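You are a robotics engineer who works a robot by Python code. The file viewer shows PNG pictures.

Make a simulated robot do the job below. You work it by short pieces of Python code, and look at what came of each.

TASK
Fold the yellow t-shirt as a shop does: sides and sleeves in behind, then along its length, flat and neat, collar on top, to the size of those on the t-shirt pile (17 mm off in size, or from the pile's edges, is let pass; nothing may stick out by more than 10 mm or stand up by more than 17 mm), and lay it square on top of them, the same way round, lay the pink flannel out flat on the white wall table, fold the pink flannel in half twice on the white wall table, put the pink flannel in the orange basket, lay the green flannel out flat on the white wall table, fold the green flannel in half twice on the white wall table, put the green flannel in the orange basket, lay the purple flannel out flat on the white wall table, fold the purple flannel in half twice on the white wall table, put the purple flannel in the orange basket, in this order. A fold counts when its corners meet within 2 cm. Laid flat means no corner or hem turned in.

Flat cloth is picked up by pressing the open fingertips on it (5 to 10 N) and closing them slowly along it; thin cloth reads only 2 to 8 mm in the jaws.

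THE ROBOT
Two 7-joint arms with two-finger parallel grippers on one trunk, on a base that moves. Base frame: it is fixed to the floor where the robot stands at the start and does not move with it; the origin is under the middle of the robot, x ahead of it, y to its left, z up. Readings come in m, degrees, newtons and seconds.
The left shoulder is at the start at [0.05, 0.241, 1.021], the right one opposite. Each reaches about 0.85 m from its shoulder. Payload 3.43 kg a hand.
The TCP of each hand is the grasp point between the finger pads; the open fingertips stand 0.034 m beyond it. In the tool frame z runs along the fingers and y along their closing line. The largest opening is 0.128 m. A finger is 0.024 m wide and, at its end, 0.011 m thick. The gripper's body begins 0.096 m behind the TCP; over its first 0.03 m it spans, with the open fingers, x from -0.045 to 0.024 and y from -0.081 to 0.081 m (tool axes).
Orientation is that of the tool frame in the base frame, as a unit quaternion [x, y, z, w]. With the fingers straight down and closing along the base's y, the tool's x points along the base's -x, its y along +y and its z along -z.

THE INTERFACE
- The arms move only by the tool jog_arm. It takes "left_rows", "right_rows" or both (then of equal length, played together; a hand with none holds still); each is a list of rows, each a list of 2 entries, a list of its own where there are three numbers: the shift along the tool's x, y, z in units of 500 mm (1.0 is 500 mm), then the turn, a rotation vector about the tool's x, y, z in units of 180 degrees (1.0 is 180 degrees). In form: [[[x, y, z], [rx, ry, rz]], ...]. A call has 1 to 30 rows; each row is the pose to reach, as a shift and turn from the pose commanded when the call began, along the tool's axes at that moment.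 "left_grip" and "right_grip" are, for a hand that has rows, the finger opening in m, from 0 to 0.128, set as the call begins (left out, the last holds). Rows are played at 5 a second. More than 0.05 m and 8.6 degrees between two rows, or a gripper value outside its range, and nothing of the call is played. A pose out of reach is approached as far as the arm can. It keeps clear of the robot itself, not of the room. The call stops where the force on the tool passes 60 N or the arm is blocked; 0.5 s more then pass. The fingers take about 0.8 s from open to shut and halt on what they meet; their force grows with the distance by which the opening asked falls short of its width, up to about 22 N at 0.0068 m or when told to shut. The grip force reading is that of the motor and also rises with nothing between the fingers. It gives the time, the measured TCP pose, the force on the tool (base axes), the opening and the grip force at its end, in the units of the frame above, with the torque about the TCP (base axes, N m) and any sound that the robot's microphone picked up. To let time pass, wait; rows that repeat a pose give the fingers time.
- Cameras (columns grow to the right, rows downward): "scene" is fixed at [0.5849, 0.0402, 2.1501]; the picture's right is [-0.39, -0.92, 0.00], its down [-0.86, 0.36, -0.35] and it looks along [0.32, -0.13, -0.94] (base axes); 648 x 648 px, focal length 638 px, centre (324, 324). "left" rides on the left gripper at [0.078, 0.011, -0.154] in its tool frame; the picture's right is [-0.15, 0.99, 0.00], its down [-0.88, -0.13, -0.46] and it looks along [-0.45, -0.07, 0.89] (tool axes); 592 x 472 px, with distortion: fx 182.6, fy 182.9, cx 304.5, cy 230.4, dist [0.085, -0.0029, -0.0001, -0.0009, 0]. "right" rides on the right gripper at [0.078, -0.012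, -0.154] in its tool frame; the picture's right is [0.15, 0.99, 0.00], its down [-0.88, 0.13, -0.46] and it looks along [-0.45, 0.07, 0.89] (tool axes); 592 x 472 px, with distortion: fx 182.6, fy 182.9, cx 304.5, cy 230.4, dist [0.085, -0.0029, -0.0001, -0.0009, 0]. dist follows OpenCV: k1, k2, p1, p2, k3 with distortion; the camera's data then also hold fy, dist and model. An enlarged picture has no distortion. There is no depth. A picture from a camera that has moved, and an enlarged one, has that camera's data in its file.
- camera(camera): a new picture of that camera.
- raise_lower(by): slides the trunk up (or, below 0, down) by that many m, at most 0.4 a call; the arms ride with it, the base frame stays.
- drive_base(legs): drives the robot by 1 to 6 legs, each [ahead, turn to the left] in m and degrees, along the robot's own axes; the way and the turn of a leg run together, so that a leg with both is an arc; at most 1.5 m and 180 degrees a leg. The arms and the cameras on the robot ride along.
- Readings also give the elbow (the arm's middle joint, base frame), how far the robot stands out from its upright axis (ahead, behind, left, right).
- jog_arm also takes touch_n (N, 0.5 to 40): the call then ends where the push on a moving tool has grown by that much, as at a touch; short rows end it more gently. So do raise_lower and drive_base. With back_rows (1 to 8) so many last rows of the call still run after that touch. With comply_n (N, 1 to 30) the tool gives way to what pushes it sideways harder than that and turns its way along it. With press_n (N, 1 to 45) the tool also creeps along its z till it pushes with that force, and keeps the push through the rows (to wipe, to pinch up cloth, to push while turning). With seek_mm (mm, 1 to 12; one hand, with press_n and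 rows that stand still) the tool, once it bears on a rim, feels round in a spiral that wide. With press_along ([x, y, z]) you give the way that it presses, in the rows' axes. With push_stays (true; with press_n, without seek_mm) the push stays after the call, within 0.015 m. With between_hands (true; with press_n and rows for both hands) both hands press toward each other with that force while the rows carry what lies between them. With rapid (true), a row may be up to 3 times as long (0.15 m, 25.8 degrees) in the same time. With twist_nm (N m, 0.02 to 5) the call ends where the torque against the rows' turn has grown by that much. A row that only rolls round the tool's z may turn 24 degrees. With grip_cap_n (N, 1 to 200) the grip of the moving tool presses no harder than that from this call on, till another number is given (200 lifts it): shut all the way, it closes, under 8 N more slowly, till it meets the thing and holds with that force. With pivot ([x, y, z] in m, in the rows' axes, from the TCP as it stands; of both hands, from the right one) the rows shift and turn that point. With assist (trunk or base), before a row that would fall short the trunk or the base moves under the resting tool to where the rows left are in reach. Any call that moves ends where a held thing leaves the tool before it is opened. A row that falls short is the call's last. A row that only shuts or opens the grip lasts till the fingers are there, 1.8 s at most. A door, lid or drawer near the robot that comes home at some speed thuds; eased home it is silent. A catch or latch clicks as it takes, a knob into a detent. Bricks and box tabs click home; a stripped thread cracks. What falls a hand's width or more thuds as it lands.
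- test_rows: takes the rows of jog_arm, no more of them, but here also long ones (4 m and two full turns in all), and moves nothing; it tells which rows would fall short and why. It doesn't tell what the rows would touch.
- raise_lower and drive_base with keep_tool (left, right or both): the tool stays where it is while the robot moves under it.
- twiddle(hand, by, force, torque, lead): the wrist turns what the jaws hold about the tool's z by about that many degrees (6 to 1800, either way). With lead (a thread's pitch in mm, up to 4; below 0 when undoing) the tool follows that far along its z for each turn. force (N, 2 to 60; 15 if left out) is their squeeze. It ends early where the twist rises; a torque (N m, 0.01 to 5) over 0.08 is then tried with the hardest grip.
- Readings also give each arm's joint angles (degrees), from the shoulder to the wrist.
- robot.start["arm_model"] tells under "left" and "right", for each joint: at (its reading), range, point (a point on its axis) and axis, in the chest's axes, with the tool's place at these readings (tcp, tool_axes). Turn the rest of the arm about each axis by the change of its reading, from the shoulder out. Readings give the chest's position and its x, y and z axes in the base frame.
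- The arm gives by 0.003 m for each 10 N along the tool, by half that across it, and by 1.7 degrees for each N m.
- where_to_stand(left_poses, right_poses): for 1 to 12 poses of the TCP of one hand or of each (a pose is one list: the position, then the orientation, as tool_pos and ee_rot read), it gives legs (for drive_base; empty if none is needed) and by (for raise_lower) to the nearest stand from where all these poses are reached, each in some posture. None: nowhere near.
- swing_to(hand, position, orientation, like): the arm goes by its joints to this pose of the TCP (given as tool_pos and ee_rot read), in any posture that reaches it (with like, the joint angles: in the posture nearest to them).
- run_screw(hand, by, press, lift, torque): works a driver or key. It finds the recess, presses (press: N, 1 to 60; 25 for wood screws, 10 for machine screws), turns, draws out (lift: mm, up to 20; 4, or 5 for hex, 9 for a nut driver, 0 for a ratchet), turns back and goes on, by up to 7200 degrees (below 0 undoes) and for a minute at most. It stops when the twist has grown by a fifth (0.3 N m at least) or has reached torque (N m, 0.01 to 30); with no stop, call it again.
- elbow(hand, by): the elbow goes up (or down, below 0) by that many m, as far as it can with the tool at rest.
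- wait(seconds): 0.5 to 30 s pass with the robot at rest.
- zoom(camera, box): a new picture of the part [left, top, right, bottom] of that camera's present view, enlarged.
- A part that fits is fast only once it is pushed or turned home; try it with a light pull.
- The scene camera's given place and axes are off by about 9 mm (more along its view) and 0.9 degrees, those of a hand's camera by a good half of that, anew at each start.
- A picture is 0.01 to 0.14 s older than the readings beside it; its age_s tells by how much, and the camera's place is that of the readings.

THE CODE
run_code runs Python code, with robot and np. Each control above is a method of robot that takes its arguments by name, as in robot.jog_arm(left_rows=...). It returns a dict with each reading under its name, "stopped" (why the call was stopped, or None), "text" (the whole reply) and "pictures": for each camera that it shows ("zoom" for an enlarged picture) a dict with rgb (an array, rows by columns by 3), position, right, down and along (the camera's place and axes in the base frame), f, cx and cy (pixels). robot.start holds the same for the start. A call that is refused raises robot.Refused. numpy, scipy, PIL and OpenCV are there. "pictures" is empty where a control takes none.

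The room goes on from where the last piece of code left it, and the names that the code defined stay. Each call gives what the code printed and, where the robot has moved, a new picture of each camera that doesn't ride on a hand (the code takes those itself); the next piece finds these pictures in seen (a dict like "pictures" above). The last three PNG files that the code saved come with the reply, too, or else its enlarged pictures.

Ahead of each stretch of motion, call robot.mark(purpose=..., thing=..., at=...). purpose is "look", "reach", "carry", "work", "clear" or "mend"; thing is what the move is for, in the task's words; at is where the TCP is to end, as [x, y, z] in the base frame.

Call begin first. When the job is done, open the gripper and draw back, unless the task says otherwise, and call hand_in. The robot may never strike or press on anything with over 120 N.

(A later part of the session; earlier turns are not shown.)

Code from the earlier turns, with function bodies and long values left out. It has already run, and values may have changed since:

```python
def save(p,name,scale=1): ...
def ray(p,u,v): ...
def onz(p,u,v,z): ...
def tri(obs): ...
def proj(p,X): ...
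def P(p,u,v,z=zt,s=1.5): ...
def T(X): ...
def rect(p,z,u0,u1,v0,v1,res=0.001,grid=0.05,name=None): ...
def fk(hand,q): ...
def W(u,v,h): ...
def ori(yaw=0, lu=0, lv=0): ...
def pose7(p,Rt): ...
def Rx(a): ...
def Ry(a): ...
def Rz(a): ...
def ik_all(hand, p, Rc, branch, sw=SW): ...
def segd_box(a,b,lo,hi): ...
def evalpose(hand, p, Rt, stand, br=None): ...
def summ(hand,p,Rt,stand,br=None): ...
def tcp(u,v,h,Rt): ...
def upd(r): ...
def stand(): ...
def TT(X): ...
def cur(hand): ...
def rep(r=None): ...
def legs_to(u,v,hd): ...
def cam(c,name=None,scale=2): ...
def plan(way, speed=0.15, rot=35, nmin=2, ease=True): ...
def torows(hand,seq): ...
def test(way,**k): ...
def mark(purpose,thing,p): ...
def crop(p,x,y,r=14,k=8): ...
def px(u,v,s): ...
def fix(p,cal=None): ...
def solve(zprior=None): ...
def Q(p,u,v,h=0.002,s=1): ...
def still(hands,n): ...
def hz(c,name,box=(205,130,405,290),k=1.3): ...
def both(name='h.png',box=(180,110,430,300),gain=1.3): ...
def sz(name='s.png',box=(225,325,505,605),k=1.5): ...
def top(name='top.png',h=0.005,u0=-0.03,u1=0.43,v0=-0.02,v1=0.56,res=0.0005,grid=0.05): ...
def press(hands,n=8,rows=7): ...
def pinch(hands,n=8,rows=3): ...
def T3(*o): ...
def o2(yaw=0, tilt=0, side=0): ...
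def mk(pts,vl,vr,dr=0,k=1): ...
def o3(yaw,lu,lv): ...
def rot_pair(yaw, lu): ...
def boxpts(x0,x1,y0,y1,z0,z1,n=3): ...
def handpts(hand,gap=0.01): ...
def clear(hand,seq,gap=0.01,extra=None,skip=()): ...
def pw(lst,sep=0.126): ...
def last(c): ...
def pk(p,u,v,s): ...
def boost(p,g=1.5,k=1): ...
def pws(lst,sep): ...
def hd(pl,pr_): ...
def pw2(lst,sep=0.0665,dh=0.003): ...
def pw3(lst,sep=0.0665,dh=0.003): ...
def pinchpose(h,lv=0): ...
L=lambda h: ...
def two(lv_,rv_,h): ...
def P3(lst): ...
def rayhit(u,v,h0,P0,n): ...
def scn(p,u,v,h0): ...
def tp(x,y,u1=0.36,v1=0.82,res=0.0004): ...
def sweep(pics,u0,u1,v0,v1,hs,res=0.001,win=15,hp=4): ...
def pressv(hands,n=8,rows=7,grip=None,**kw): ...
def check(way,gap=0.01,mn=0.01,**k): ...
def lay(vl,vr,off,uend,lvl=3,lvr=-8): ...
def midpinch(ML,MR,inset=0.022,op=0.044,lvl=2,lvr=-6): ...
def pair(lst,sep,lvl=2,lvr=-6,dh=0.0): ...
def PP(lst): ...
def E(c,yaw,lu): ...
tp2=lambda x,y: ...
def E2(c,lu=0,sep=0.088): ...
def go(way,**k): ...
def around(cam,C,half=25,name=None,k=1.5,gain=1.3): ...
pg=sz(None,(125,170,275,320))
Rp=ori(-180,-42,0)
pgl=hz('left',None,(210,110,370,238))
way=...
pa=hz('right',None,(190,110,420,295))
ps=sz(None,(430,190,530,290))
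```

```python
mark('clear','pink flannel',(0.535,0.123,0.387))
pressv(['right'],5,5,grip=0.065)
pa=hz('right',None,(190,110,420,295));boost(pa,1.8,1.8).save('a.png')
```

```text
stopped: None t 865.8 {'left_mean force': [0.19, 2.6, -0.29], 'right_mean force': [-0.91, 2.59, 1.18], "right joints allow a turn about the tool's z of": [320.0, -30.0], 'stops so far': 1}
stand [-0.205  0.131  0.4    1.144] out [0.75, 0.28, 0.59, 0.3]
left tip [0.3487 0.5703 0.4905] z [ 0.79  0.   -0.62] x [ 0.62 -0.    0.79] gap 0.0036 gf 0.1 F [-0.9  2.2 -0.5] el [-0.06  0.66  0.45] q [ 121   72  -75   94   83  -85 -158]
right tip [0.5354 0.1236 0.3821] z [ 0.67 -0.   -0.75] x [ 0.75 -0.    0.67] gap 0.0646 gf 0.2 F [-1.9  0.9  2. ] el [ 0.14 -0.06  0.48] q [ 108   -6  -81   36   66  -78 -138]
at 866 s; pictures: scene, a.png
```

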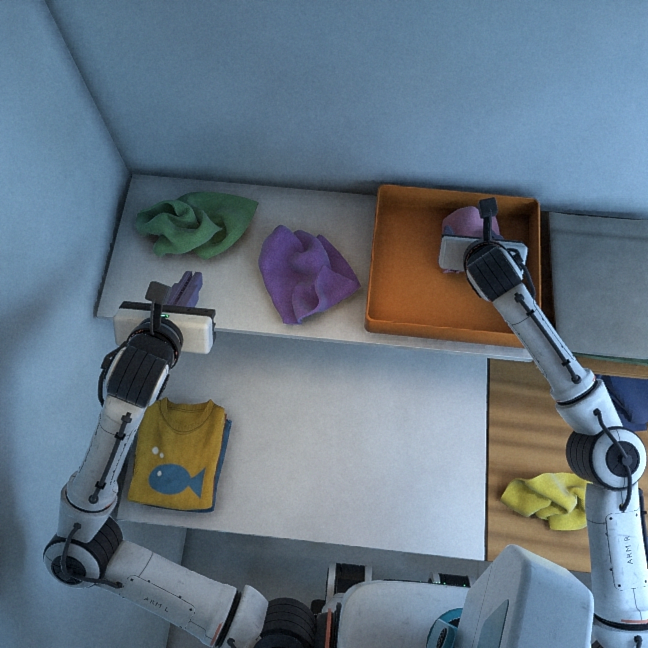

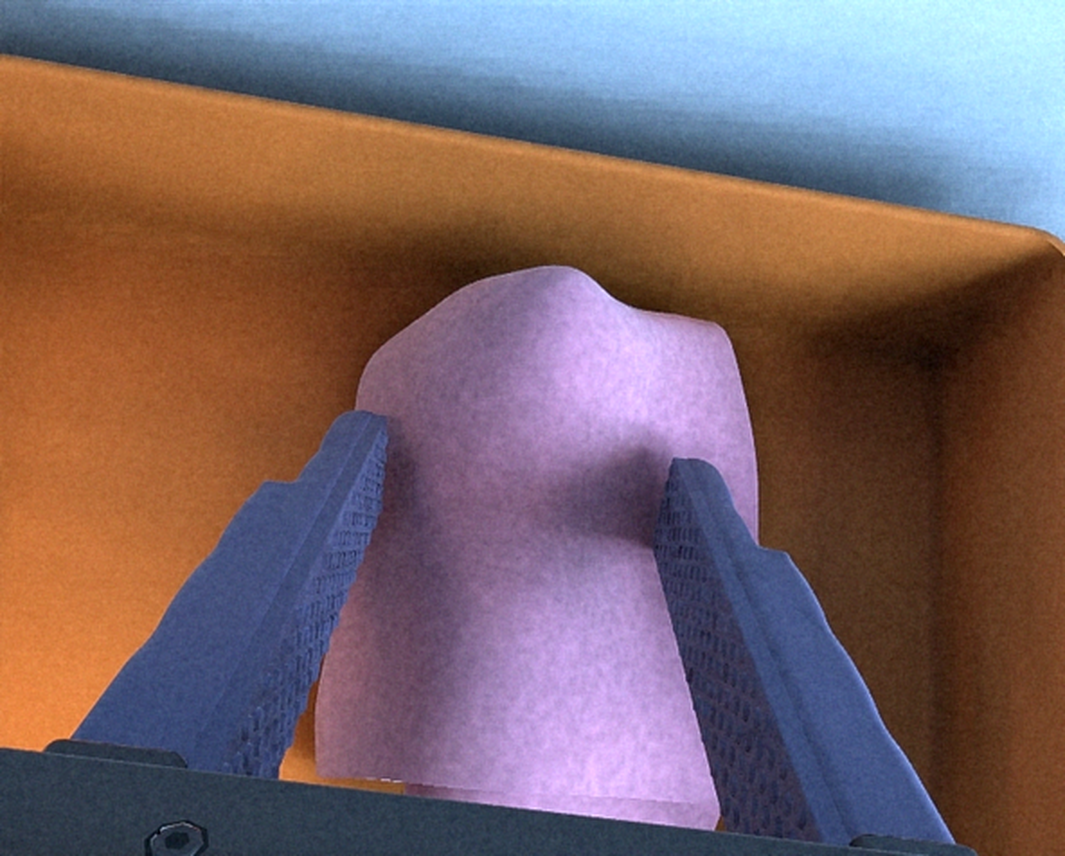

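```python
mark('clear','pink flannel',(0.42,0.09,0.46))
go({'right':[((0.528,0.1236,0.42),Rp),((0.48,0.11,0.455),ori(-180,-48,0)),((0.40,0.09,0.46),ori(-180,-58,0))]},speed=[0.08,0.14,0.14],hold=1)
ps=sz(None,(425,190,525,290));ps['who']='scene';boost(ps,1.8,1.5).save('b.png')
pa=hz('right',None,(220,120,360,232));boost(pa,2,2).save('a.png')
```

```text
stopped: None t 868.2 {"right joints allow a turn about the tool's z of": [300.0, -70.0], 'stops so far': 1}
stand [-0.205  0.131  0.4    1.144] out [0.61, 0.28, 0.59, 0.39]
left tip [0.3488 0.5703 0.4906] z [ 0.79  0.   -0.61] x [0.62 0.   0.79] gap 0.0036 gf 0.0 F [-0.3  2.1 -0.8] el [-0.06  0.66  0.45] q [ 121   72  -75   94   83  -85 -158]
right tip [0.4001 0.0892 0.4592] z [ 0.85  0.01 -0.53] x [ 0.53 -0.    0.85] gap 0.0648 gf 0.1 F [-2.2  1.1  1.8] el [ 0.12 -0.2   0.52] q [ 115   20  -80   97   59  -92 -106]
at 868 s; pictures: scene, b.png, a.png
```

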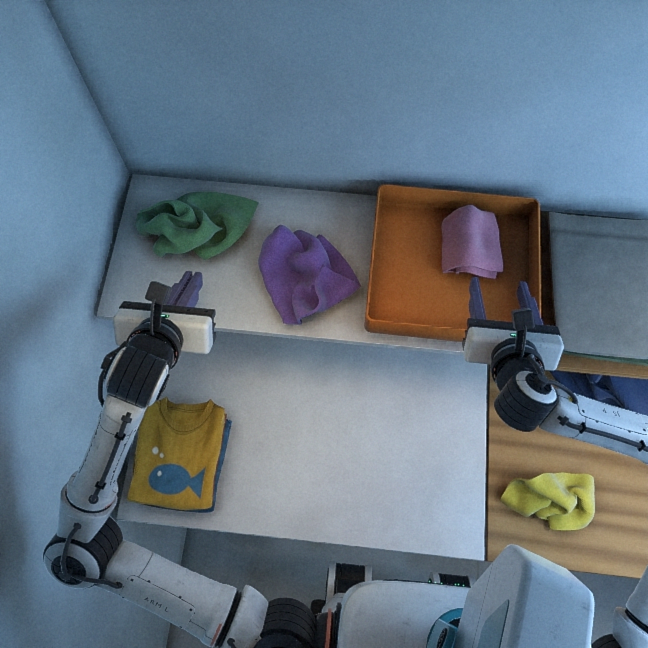

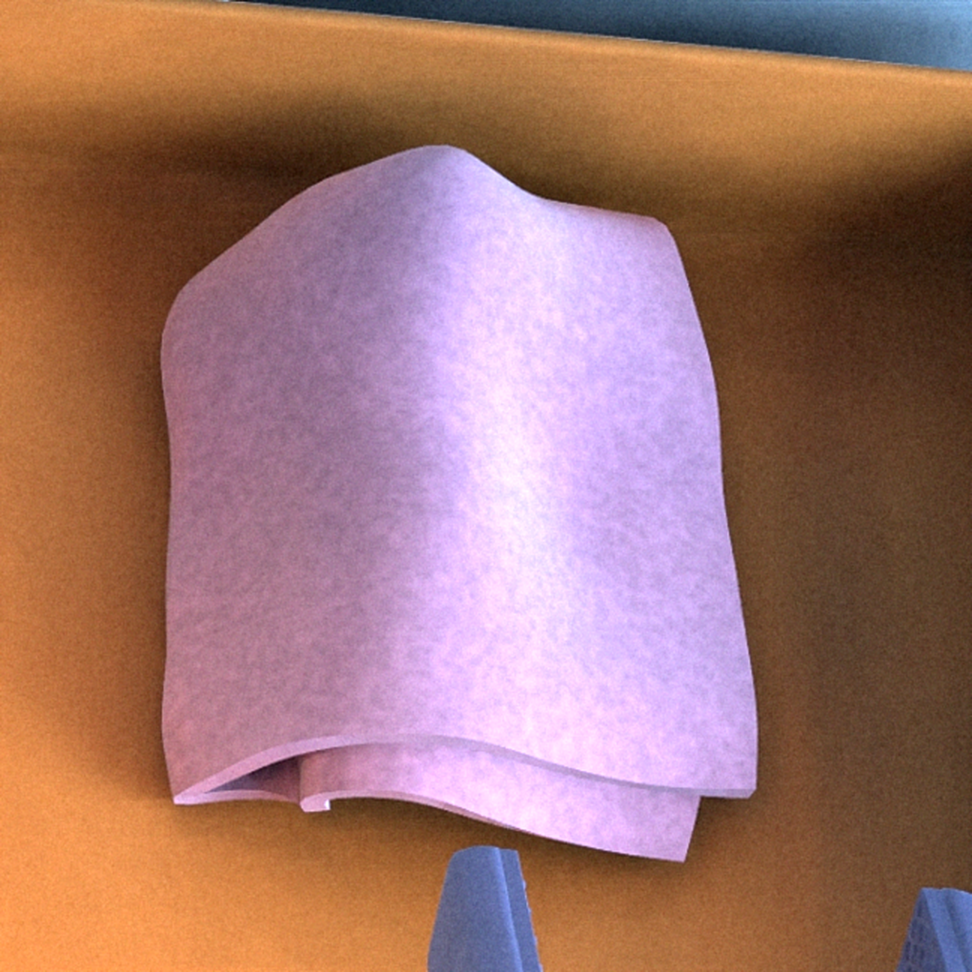

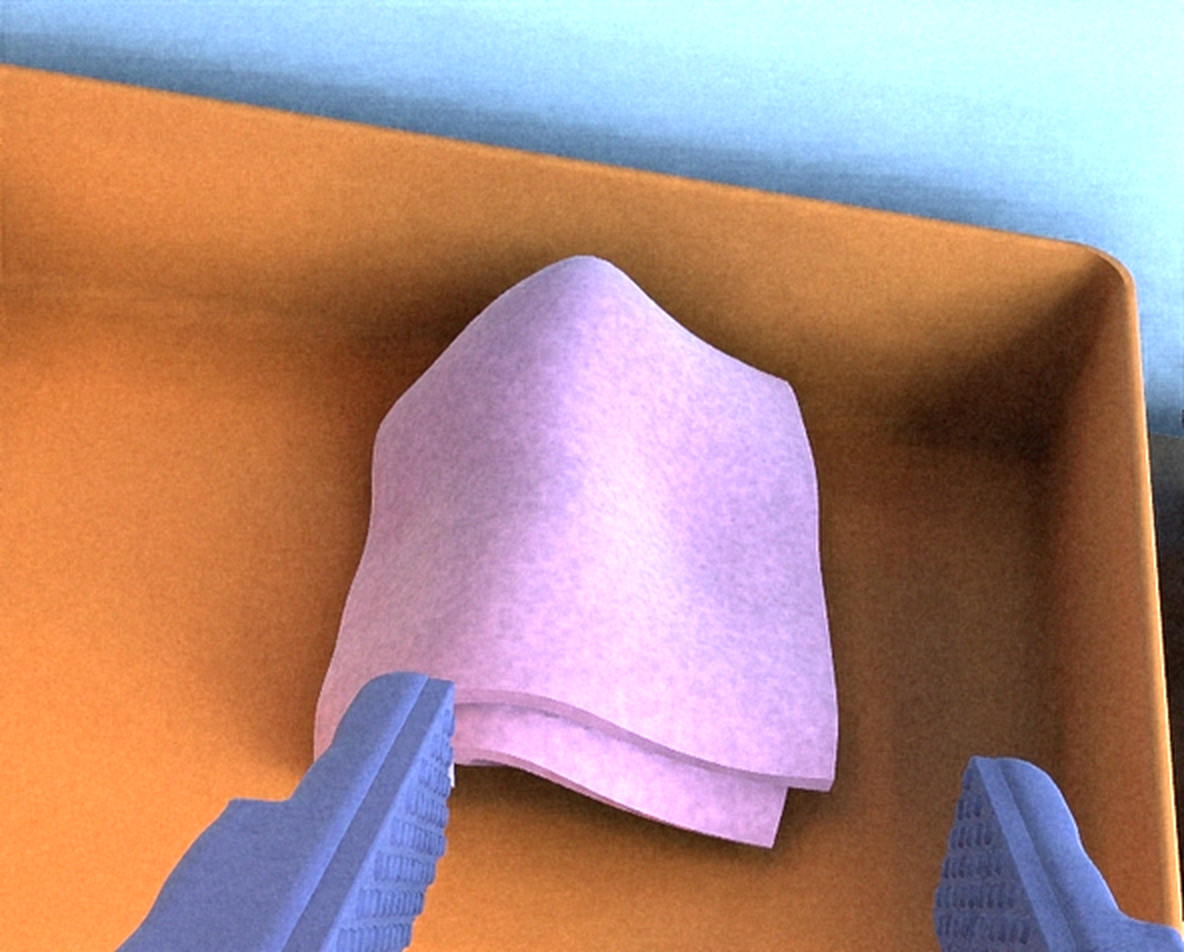

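```python
for nm,a,b_ in (('top corner',(755,790),(834,779)),('2nd corner',(685,860),(772,846)),('far ridge',(440,146),(588,256)),('far right',(660,220),(788,381)),('far left',(172,300),(378,428)),('near ridge',(410,733),(495,690))):
    print(nm,T3(pk(ps,*a,1.5),pk(pa,*b_,2)))
print(Q(ps,174,800,0.375,1.5),Q(ps,315,805,0.375,1.5))
p2=sz(None,(438,245,506,295));p2['who']='scene';boost(p2,2.2,1.8).save('b.png')
p3=hz('right',None,(255,185,325,241));boost(p3,2.6,2).save('a.png')
```

```text
top corner (array([0.4688, 0.0622, 0.3786]), [0.0004, 0.0004])
2nd corner (array([0.4595, 0.0719, 0.3662]), [0.0002, 0.0002])
far ridge (array([0.5822, 0.1271, 0.4037]), [0.0003, 0.0003])
far right (array([0.5911, 0.0785, 0.3715]), [0.0007, 0.0007])
far left (array([0.5673, 0.1709, 0.3622]), [0.0024, 0.0024])
near ridge (array([0.4644, 0.1284, 0.3966]), [0.0002, 0.0002])
[0.4574 0.1667 0.375 ] [0.4591 0.1411 0.375 ]
at 868 s; pictures: b.png, a.png
```

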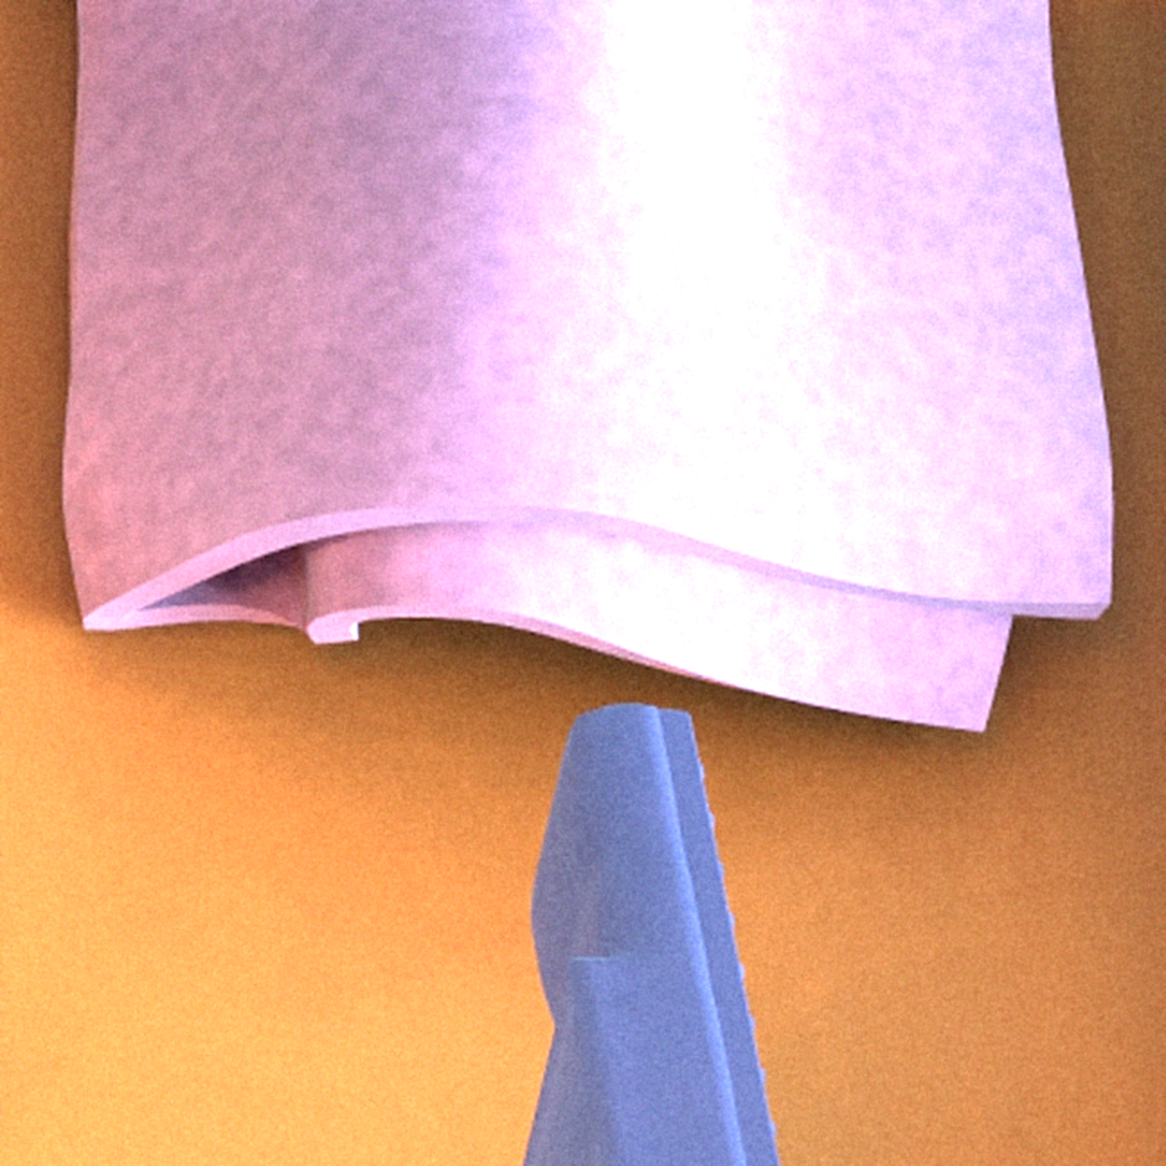

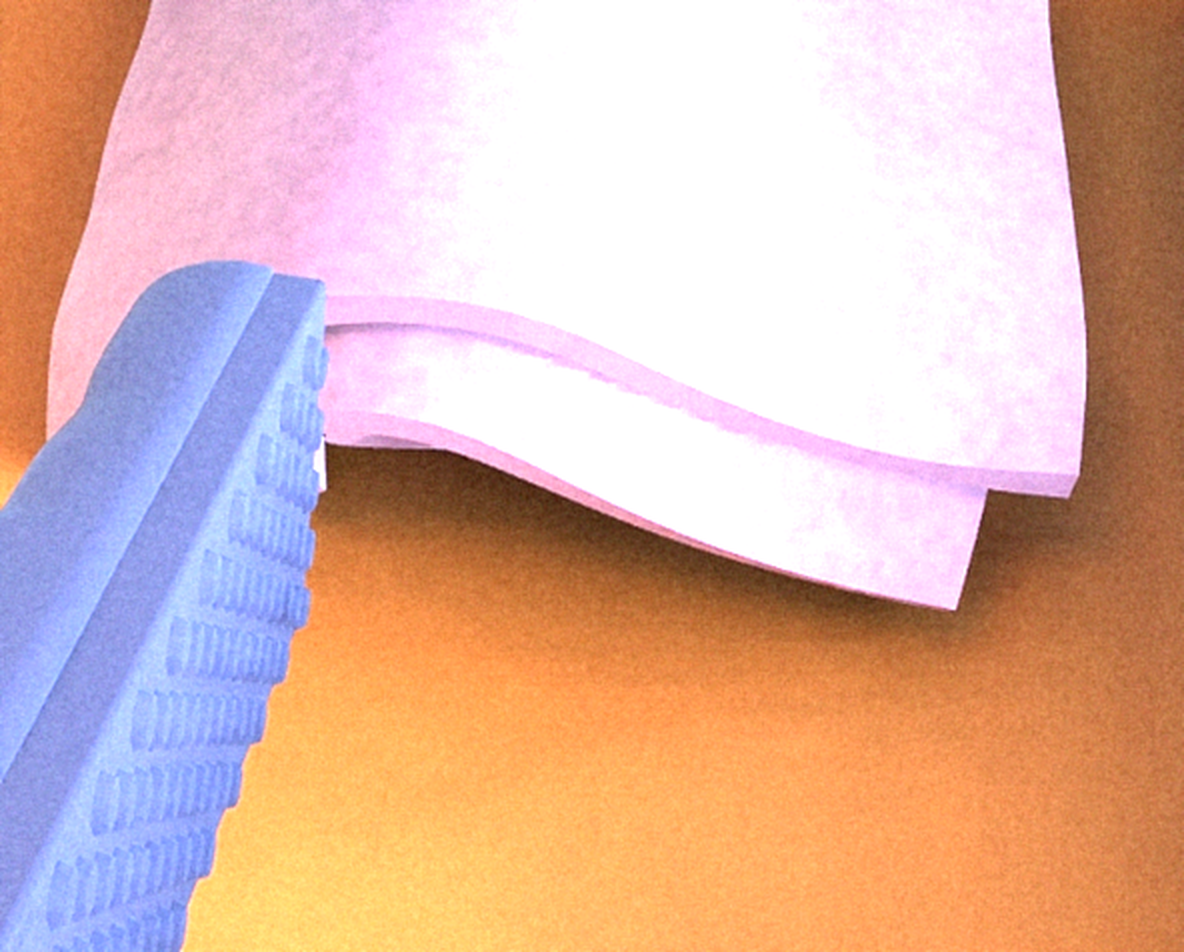

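```python
print('green A',T3(pk(pg,921,220,1.6),pk(pgl,867,292,2)))
print('shelf far-left corner',T3(pk(pg,52,28,1.6),pk(pgl,90,329,2)))
print('green tip',T3(pk(pg,668,408,1.6),pk(pgl,693,481,2)))
print('green far-left corner',T3(pk(pg,100,282,1.6),pk(pgl,141,476,2)))
print('green left 2',T3(pk(pg,90,297,1.6),pk(pgl,147,516,2)))
print('green near knob',T3(pk(pg,240,597,1.6),pk(pgl,326,741,2)))
print('green arch top',T3(pk(pg,300,207,1.6),pk(pgl,322,338,2)))
print('green mid peak',T3(pk(pg,275,298,1.6),pk(pgl,310,437,2)))
print('green 540,278',T3(pk(pg,538,277,1.6),pk(pgl,560,380,2)))
print('near pt',Q(pg,555,620,0.355,1.6))
```

```text
green A (array([0.5783, 0.5171, 0.3579]), [0.002, 0.002])
shelf far-left corner (array([0.6087, 0.7624, 0.364 ]), [0.0006, 0.0006])
green tip (array([0.5083, 0.574 , 0.367 ]), [0.0018, 0.0018])
green far-left corner (array([0.5121, 0.7193, 0.3966]), [0.0006, 0.0006])
green left 2 (array([0.5215, 0.731 , 0.3716]), [0.0007, 0.0007])
green near knob (array([0.4344, 0.6718, 0.3777]), [0.0013, 0.0013])
green arch top (array([0.5269, 0.6629, 0.4188]), [0.0004, 0.0004])
green mid peak (array([0.5067, 0.669 , 0.4067]), [0.0003, 0.0003])
green 540,278 (array([0.5288, 0.6068, 0.3915]), [0.0002, 0.0002])
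near pt [0.4477 0.5945 0.355 ]
at 868 s; pictures: none, as the robot has not moved
```

```python
for tip,Rm in(((0.325,0.07,0.44),ori(-180,-82,0)),((0.325,0.07,0.44),Rz(np.radians(15))@ori(-180,-82,0))):
    way={'right':[((0.36,0.08,0.465),ori(-180,-70,0)),(tip,Rm)]}
    print(check(way,0.10,skip=('basket',)))
```

```text
right {}
hands 0.321 0 of 6
6 rows; every row is in reach
True
right {}
hands 0.321 0 of 7
7 rows; every row is in reach
True
at 868 s; pictures: scene
```

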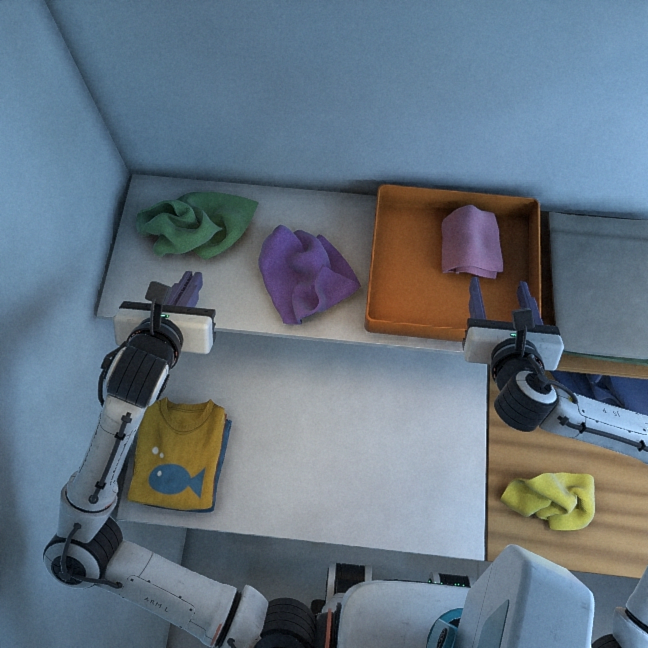

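```python
way={'right':[((0.36,0.085,0.462),ori(-180,-70,0)),((0.325,0.09,0.438),Rz(np.radians(10))@ori(-180,-82,0))]}
mark('look','pink flannel',(0.325,0.09,0.438))
go(way,grip={'right':0.085},hold=1)
bx=around('right',(0.47,0.115,0.375),38);bx[1]+=8;bx[3]-=8
pa=hz('right',None,bx);boost(pa,2.0,2).save('a.png');print(TT(pa['position']))
```

```text
stopped: None t 869.8 {"right joints allow a turn about the tool's z of": [250.0, -140.0], 'stops so far': 1}
stand [-0.205  0.131  0.4    1.144] out [0.56, 0.28, 0.59, 0.44]
left tip [0.3488 0.5703 0.4905] z [ 0.79  0.   -0.61] x [0.62 0.   0.79] gap 0.0036 gf 0.0 F [-0.6  2.1 -0.2] el [-0.06  0.66  0.45] q [ 121   72  -75   94   83  -85 -158]
right tip [0.3249 0.0906 0.4374] z [ 0.97  0.17 -0.14] x [0.14 0.02 0.99] gap 0.0848 gf 0.1 F [-1.3  1.   1. ] el [ 0.11 -0.25  0.48] q [110  31 -88 133  29 -92 -87]
[0.1507 0.0722 0.5404]
at 870 s; pictures: scene, a.png
```

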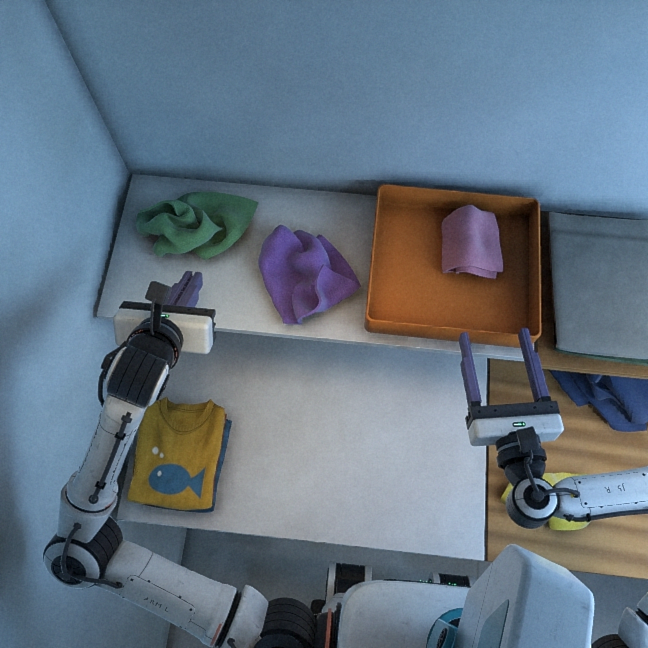

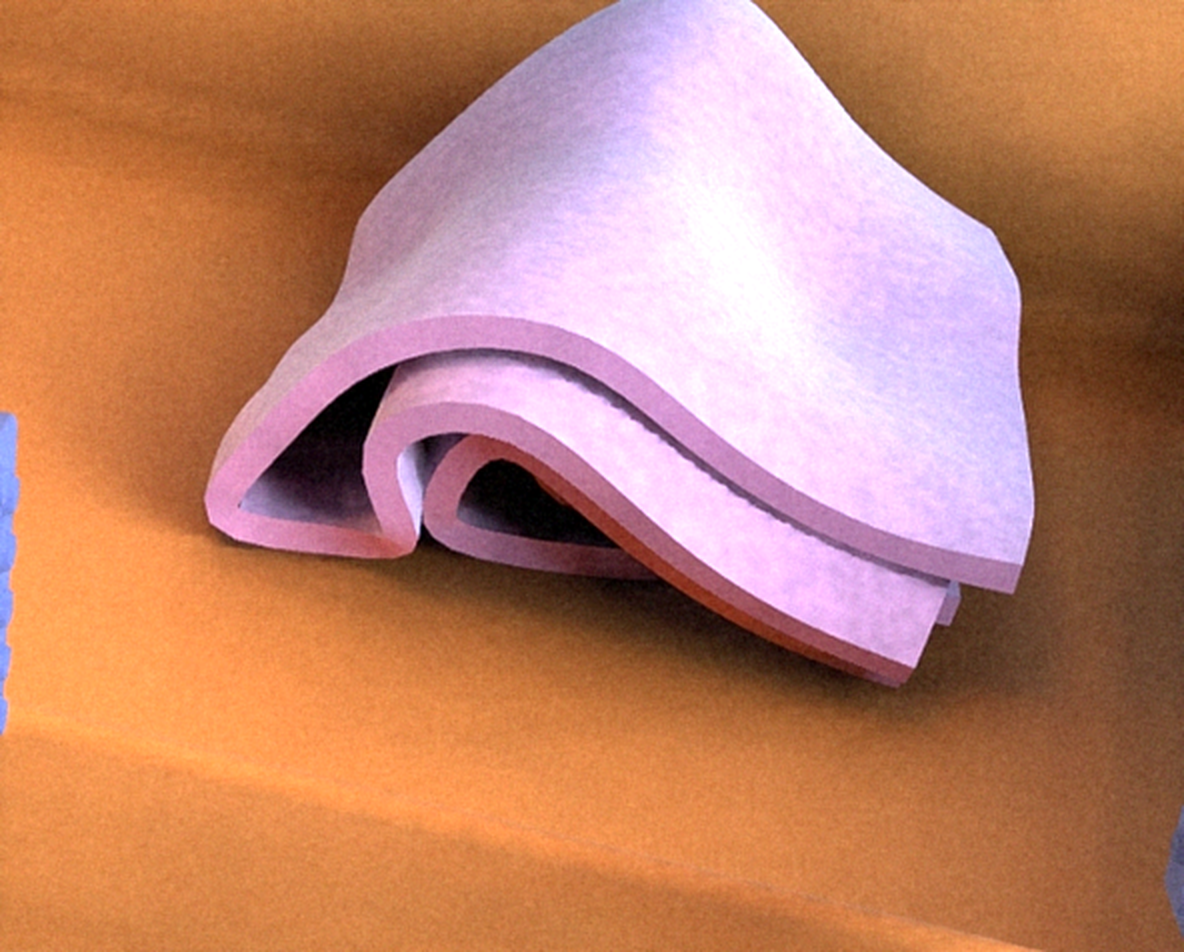

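```python
print('top corner',T3(pk(ps,755,790,1.5),pk(pa,1024,564,2)),'2nd',T3(pk(ps,685,860,1.5),pk(pa,917,667,2)))
print('near-left',T3(pk(ps,174,800,1.5),pk(pa,206,500,2)),'pleat foot',T3(pk(ps,327,808,1.5),pk(pa,412,548,2)))
for h in(0.352,0.356,0.36): print(h,'3rd lower',Q(pa,900,686,h,2),'bottom lower',Q(pa,949,624,h,2),'tuck',Q(pa,650,578,h,2))
for x,y in((690,290),(717,400),(722,500),(740,620),(756,720)): print(Q(ps,x,y,0.376,1.5))
pw=hz('right',None,(330,130,530,290));boost(pw,1.6,2).save('a.png')
s2_=sz(None,(520,190,648,370));s2_['who']='scene';boost(s2_,1.5,1.4).save('b.png')
```

```text
top corner (array([0.4688, 0.0621, 0.3785]), [0.0003, 0.0003]) 2nd (array([0.4594, 0.0718, 0.3662]), [0.0002, 0.0002])
near-left (array([0.4628, 0.1648, 0.3645]), [0.0003, 0.0003]) pleat foot (array([0.464 , 0.1372, 0.3641]), [0.0003, 0.0003])
0.352 3rd lower [0.4787 0.0734 0.352 ] bottom lower [0.4982 0.0691 0.352 ] tuck [0.4919 0.1101 0.352 ]
0.356 3rd lower [0.4718 0.0733 0.356 ] bottom lower [0.4909 0.0691 0.356 ] tuck [0.4847 0.1093 0.356 ]
0.36 3rd lower [0.4649 0.0733 0.36  ] bottom lower [0.4835 0.0691 0.36  ] tuck [0.4775 0.1084 0.36  ]
[0.5733 0.0745 0.376 ]
[0.5502 0.0693 0.376 ]
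[0.5292 0.0682 0.376 ]
[0.5045 0.0648 0.376 ]
[0.4842 0.0617 0.376 ]
at 870 s; pictures: a.png, b.png
```

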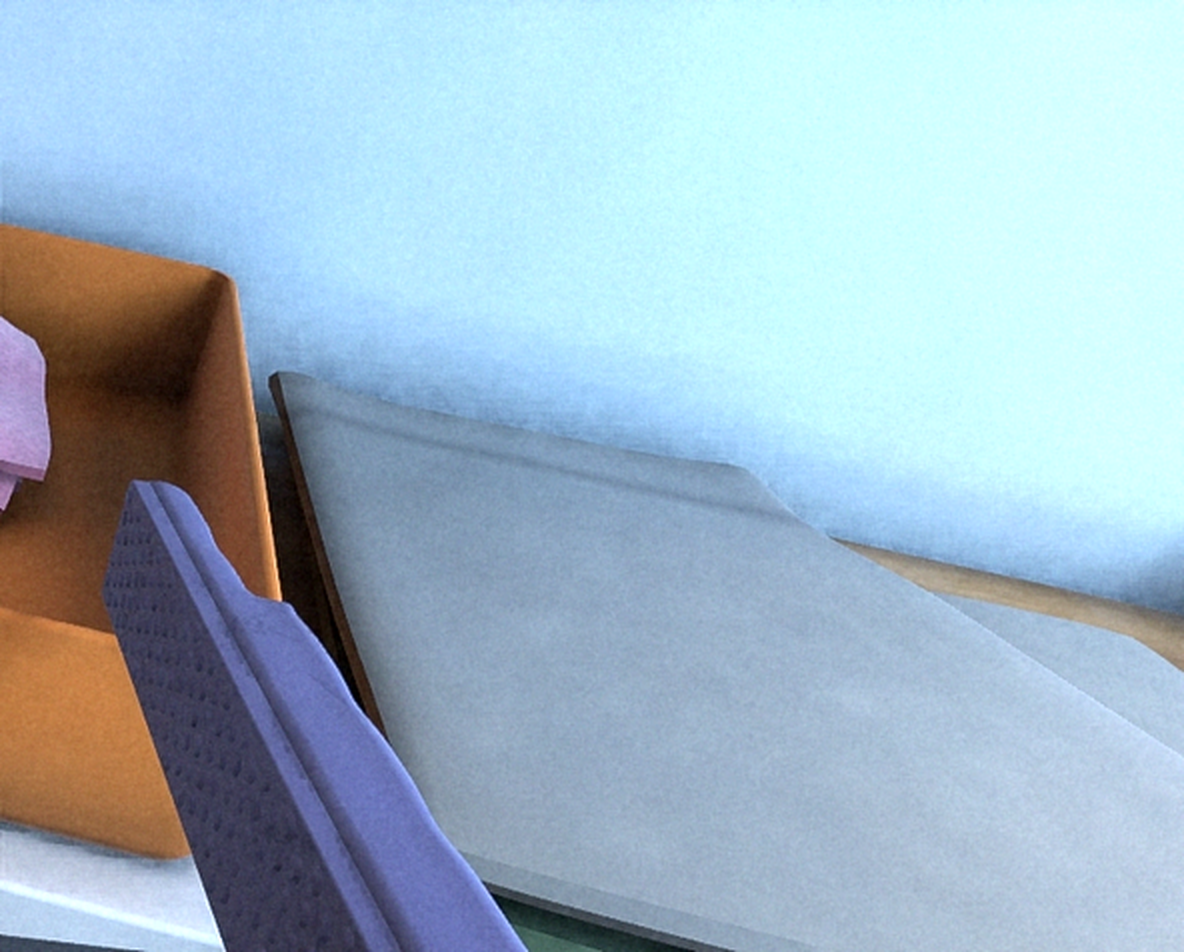

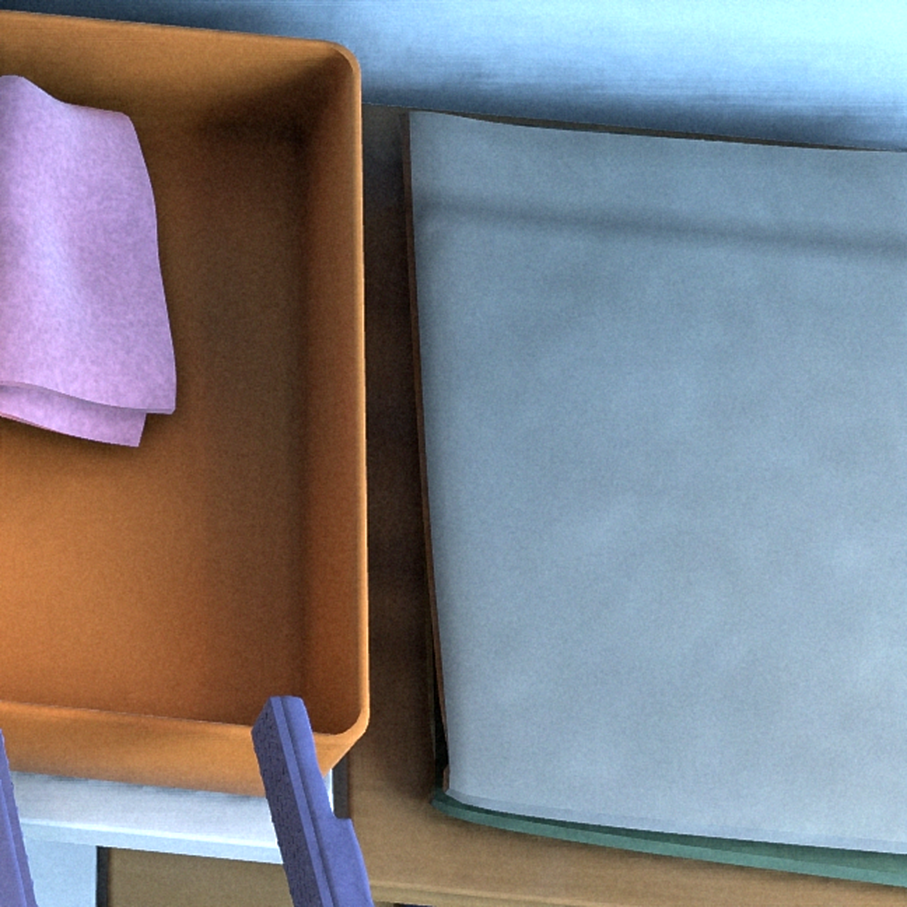

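```python
way={'right':[((0.40,0.095,0.462),ori(-180,-66,0)),((0.51,0.101,0.445),ori(-180,-45,0)),((0.535,0.101,0.42),Rp),((0.535,0.101,0.39),Rp)]}
if check(way,0.042,skip=('basket',)):
    mark('mend','pink flannel',(0.535,0.101,0.383))
    go(way,speed=[0.15,0.15,0.08,0.04],grip={'right':0.042},quiet=True)
    pressv(['right'],8,7)
    pa=hz('right',None,(190,110,420,295));boost(pa,1.8,1.8).save('a.png')
```

```text
right {'shelf': (0.02, 'fing', 10)}
hands 0.312 4 of 11
11 rows; every row is in reach
stopped: None t 874.9 {'left_mean force': [0.53, 2.79, -0.15], 'right_mean force': [-0.81, 2.26, 3.15], "right joints allow a turn about the tool's z of": [320.0, -30.0], 'stops so far': 1}
stand [-0.205  0.131  0.4    1.144] out [0.75, 0.28, 0.59, 0.29]
left tip [0.3482 0.5702 0.4908] z [ 0.79  0.   -0.62] x [ 0.62 -0.    0.79] gap 0.0036 gf 0.0 F [-1.2  2.7 -0.6] el [-0.06  0.66  0.45] q [ 121   72  -75   94   83  -85 -158]
right tip [0.5347 0.1002 0.3813] z [ 0.67 -0.   -0.74] x [ 0.74 -0.    0.67] gap 0.0418 gf 0.1 F [-2.1  3.5  6. ] el [ 0.14 -0.09  0.48] q [ 107    0  -80   44   64  -79 -136]
at 875 s; pictures: scene, a.png
```

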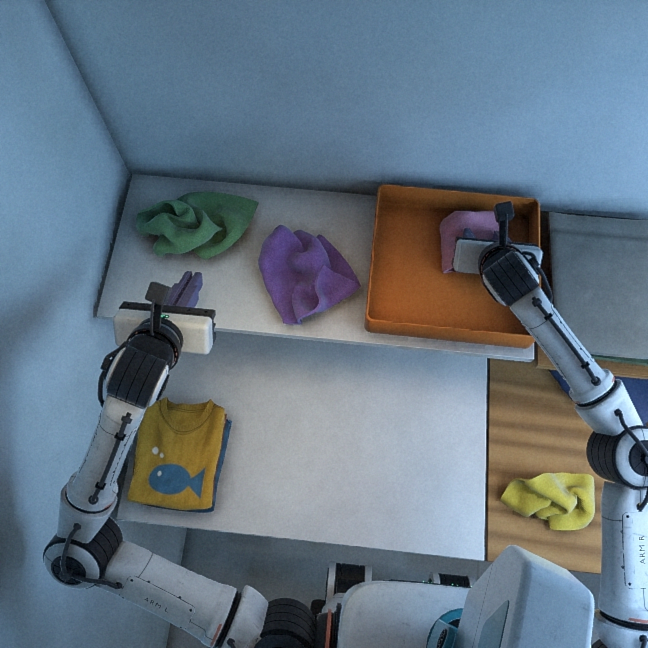

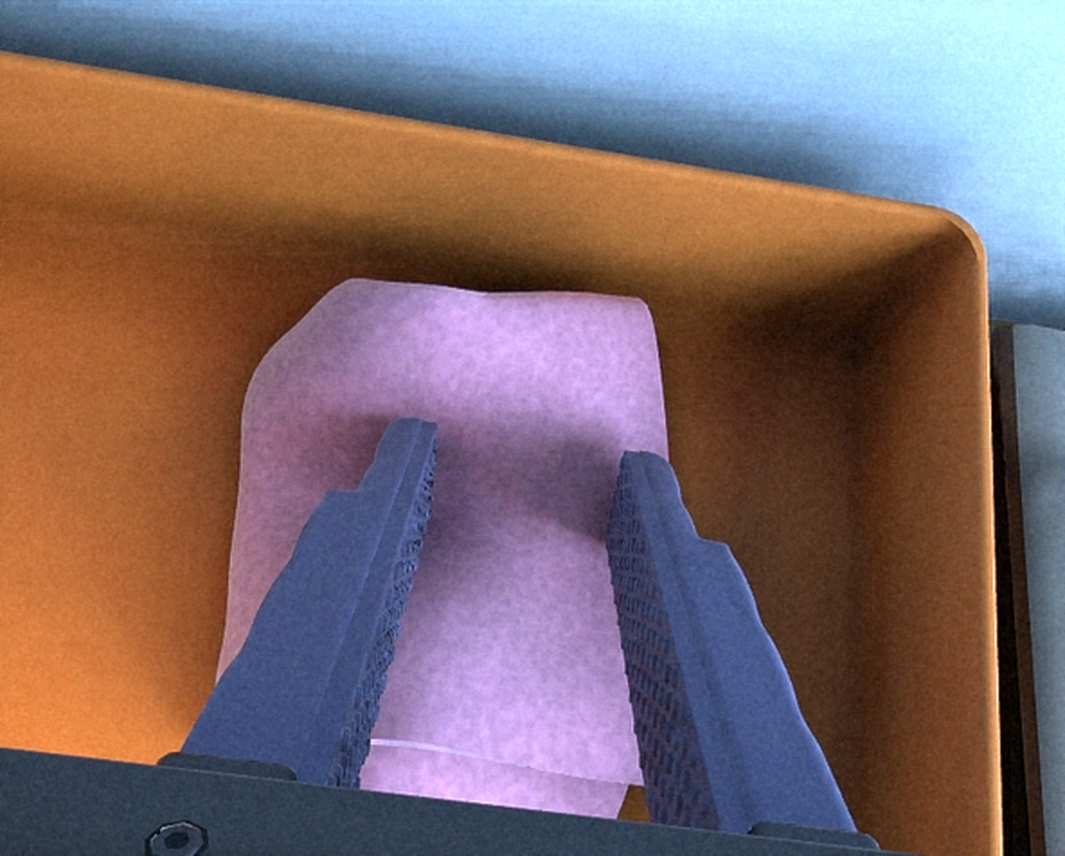

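```python
pressv(['right'],8,3,grip=0.0)
pa=hz('right',None,(190,110,420,295));boost(pa,1.8,1.8).save('a.png')
```

```text
stopped: None t 876.9 {'left_mean force': [0.54, 2.22, 0.48], 'right_mean force': [0.7, 1.71, 6.85], "right joints allow a turn about the tool's z of": [320.0, -30.0], 'stops so far': 1}
stand [-0.205  0.131  0.4    1.144] out [0.75, 0.28, 0.59, 0.29]
left tip [0.3479 0.5704 0.491 ] z [ 0.79  0.   -0.61] x [0.62 0.   0.79] gap 0.0036 gf 0.0 F [-1.   2.4  0.4] el [-0.06  0.66  0.45] q [ 121   72  -75   94   83  -85 -158]
right tip [0.5344 0.1012 0.3803] z [ 0.68  0.   -0.74] x [0.74 0.   0.68] gap 0.0139 gf 19.2 F [0.9 1.4 7.7] el [ 0.14 -0.09  0.48] q [ 106    0  -79   44   64  -78 -136]
at 877 s; pictures: scene, a.png
```

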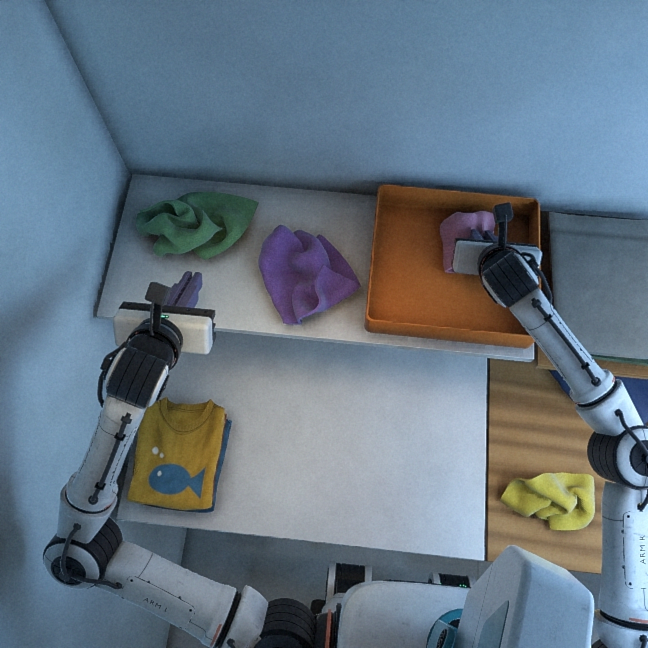

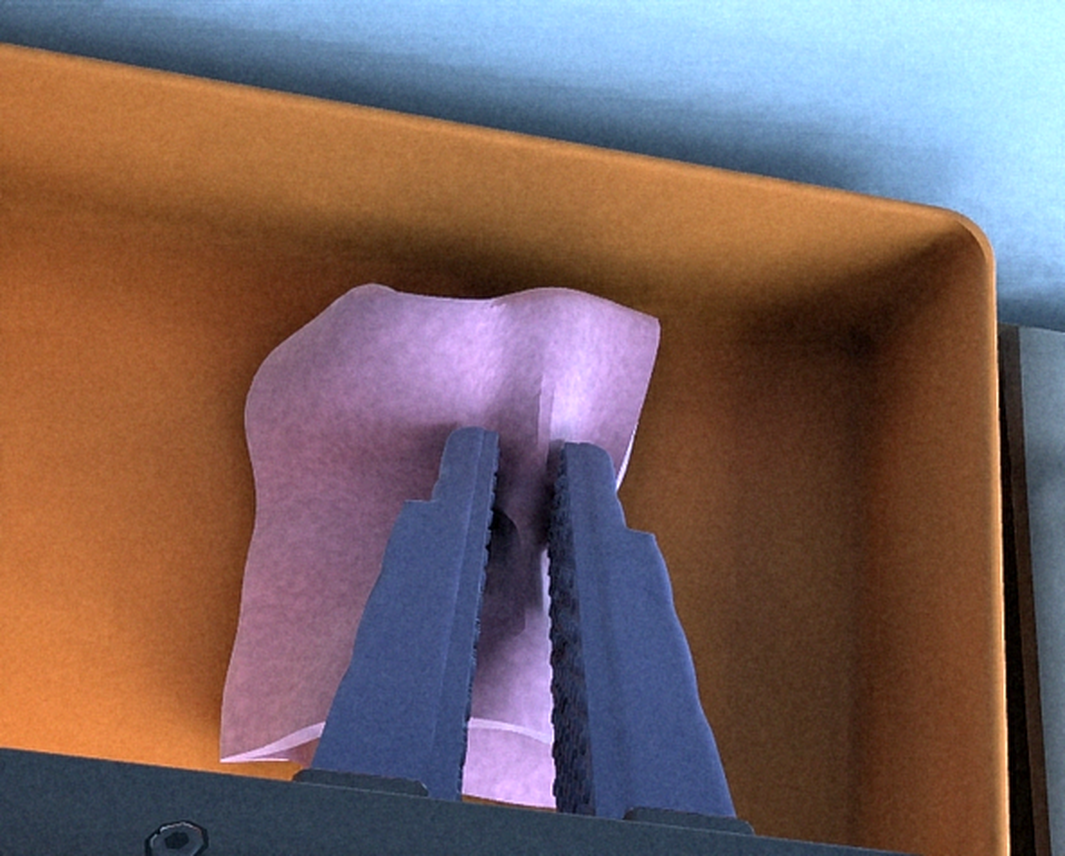

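```python
mark('mend','pink flannel',(0.535,0.11,0.382))
go({'right':[((0.535,0.1012,0.389),Rp)]},speed=0.03,quiet=True)
go({'right':[((0.535,0.107,0.392),Rp),((0.535,0.112,0.392),Rp)]},speed=0.015,grip={'right':0.04},quiet=True)
pa=hz('right',None,(190,110,420,295));boost(pa,1.8,1.8).save('b.png')
pressv(['right'],8,7)
pa=hz('right',None,(190,110,420,295));boost(pa,1.8,1.8).save('a.png')
```

```text
stopped: None t 881.8 {'left_mean force': [0.82, 2.86, -0.07], 'right_mean force': [-0.26, 2.31, 2.78], "right joints allow a turn about the tool's z of": [320.0, -30.0], 'stops so far': 1}
stand [-0.205  0.131  0.4    1.144] out [0.75, 0.28, 0.59, 0.29]
left tip [0.3482 0.5704 0.4907] z [ 0.79  0.   -0.62] x [ 0.62 -0.    0.79] gap 0.0036 gf 0.0 F [ 0.4  2.  -1. ] el [-0.06  0.66  0.45] q [ 121   72  -75   94   83  -85 -158]
right tip [0.5354 0.1117 0.382 ] z [ 0.67 -0.   -0.74] x [ 0.74 -0.    0.67] gap 0.0392 gf 0.0 F [-0.4  1.4  5.1] el [ 0.14 -0.07  0.48] q [ 107   -3  -79   39   64  -79 -137]
at 882 s; pictures: scene, b.png, a.png
```

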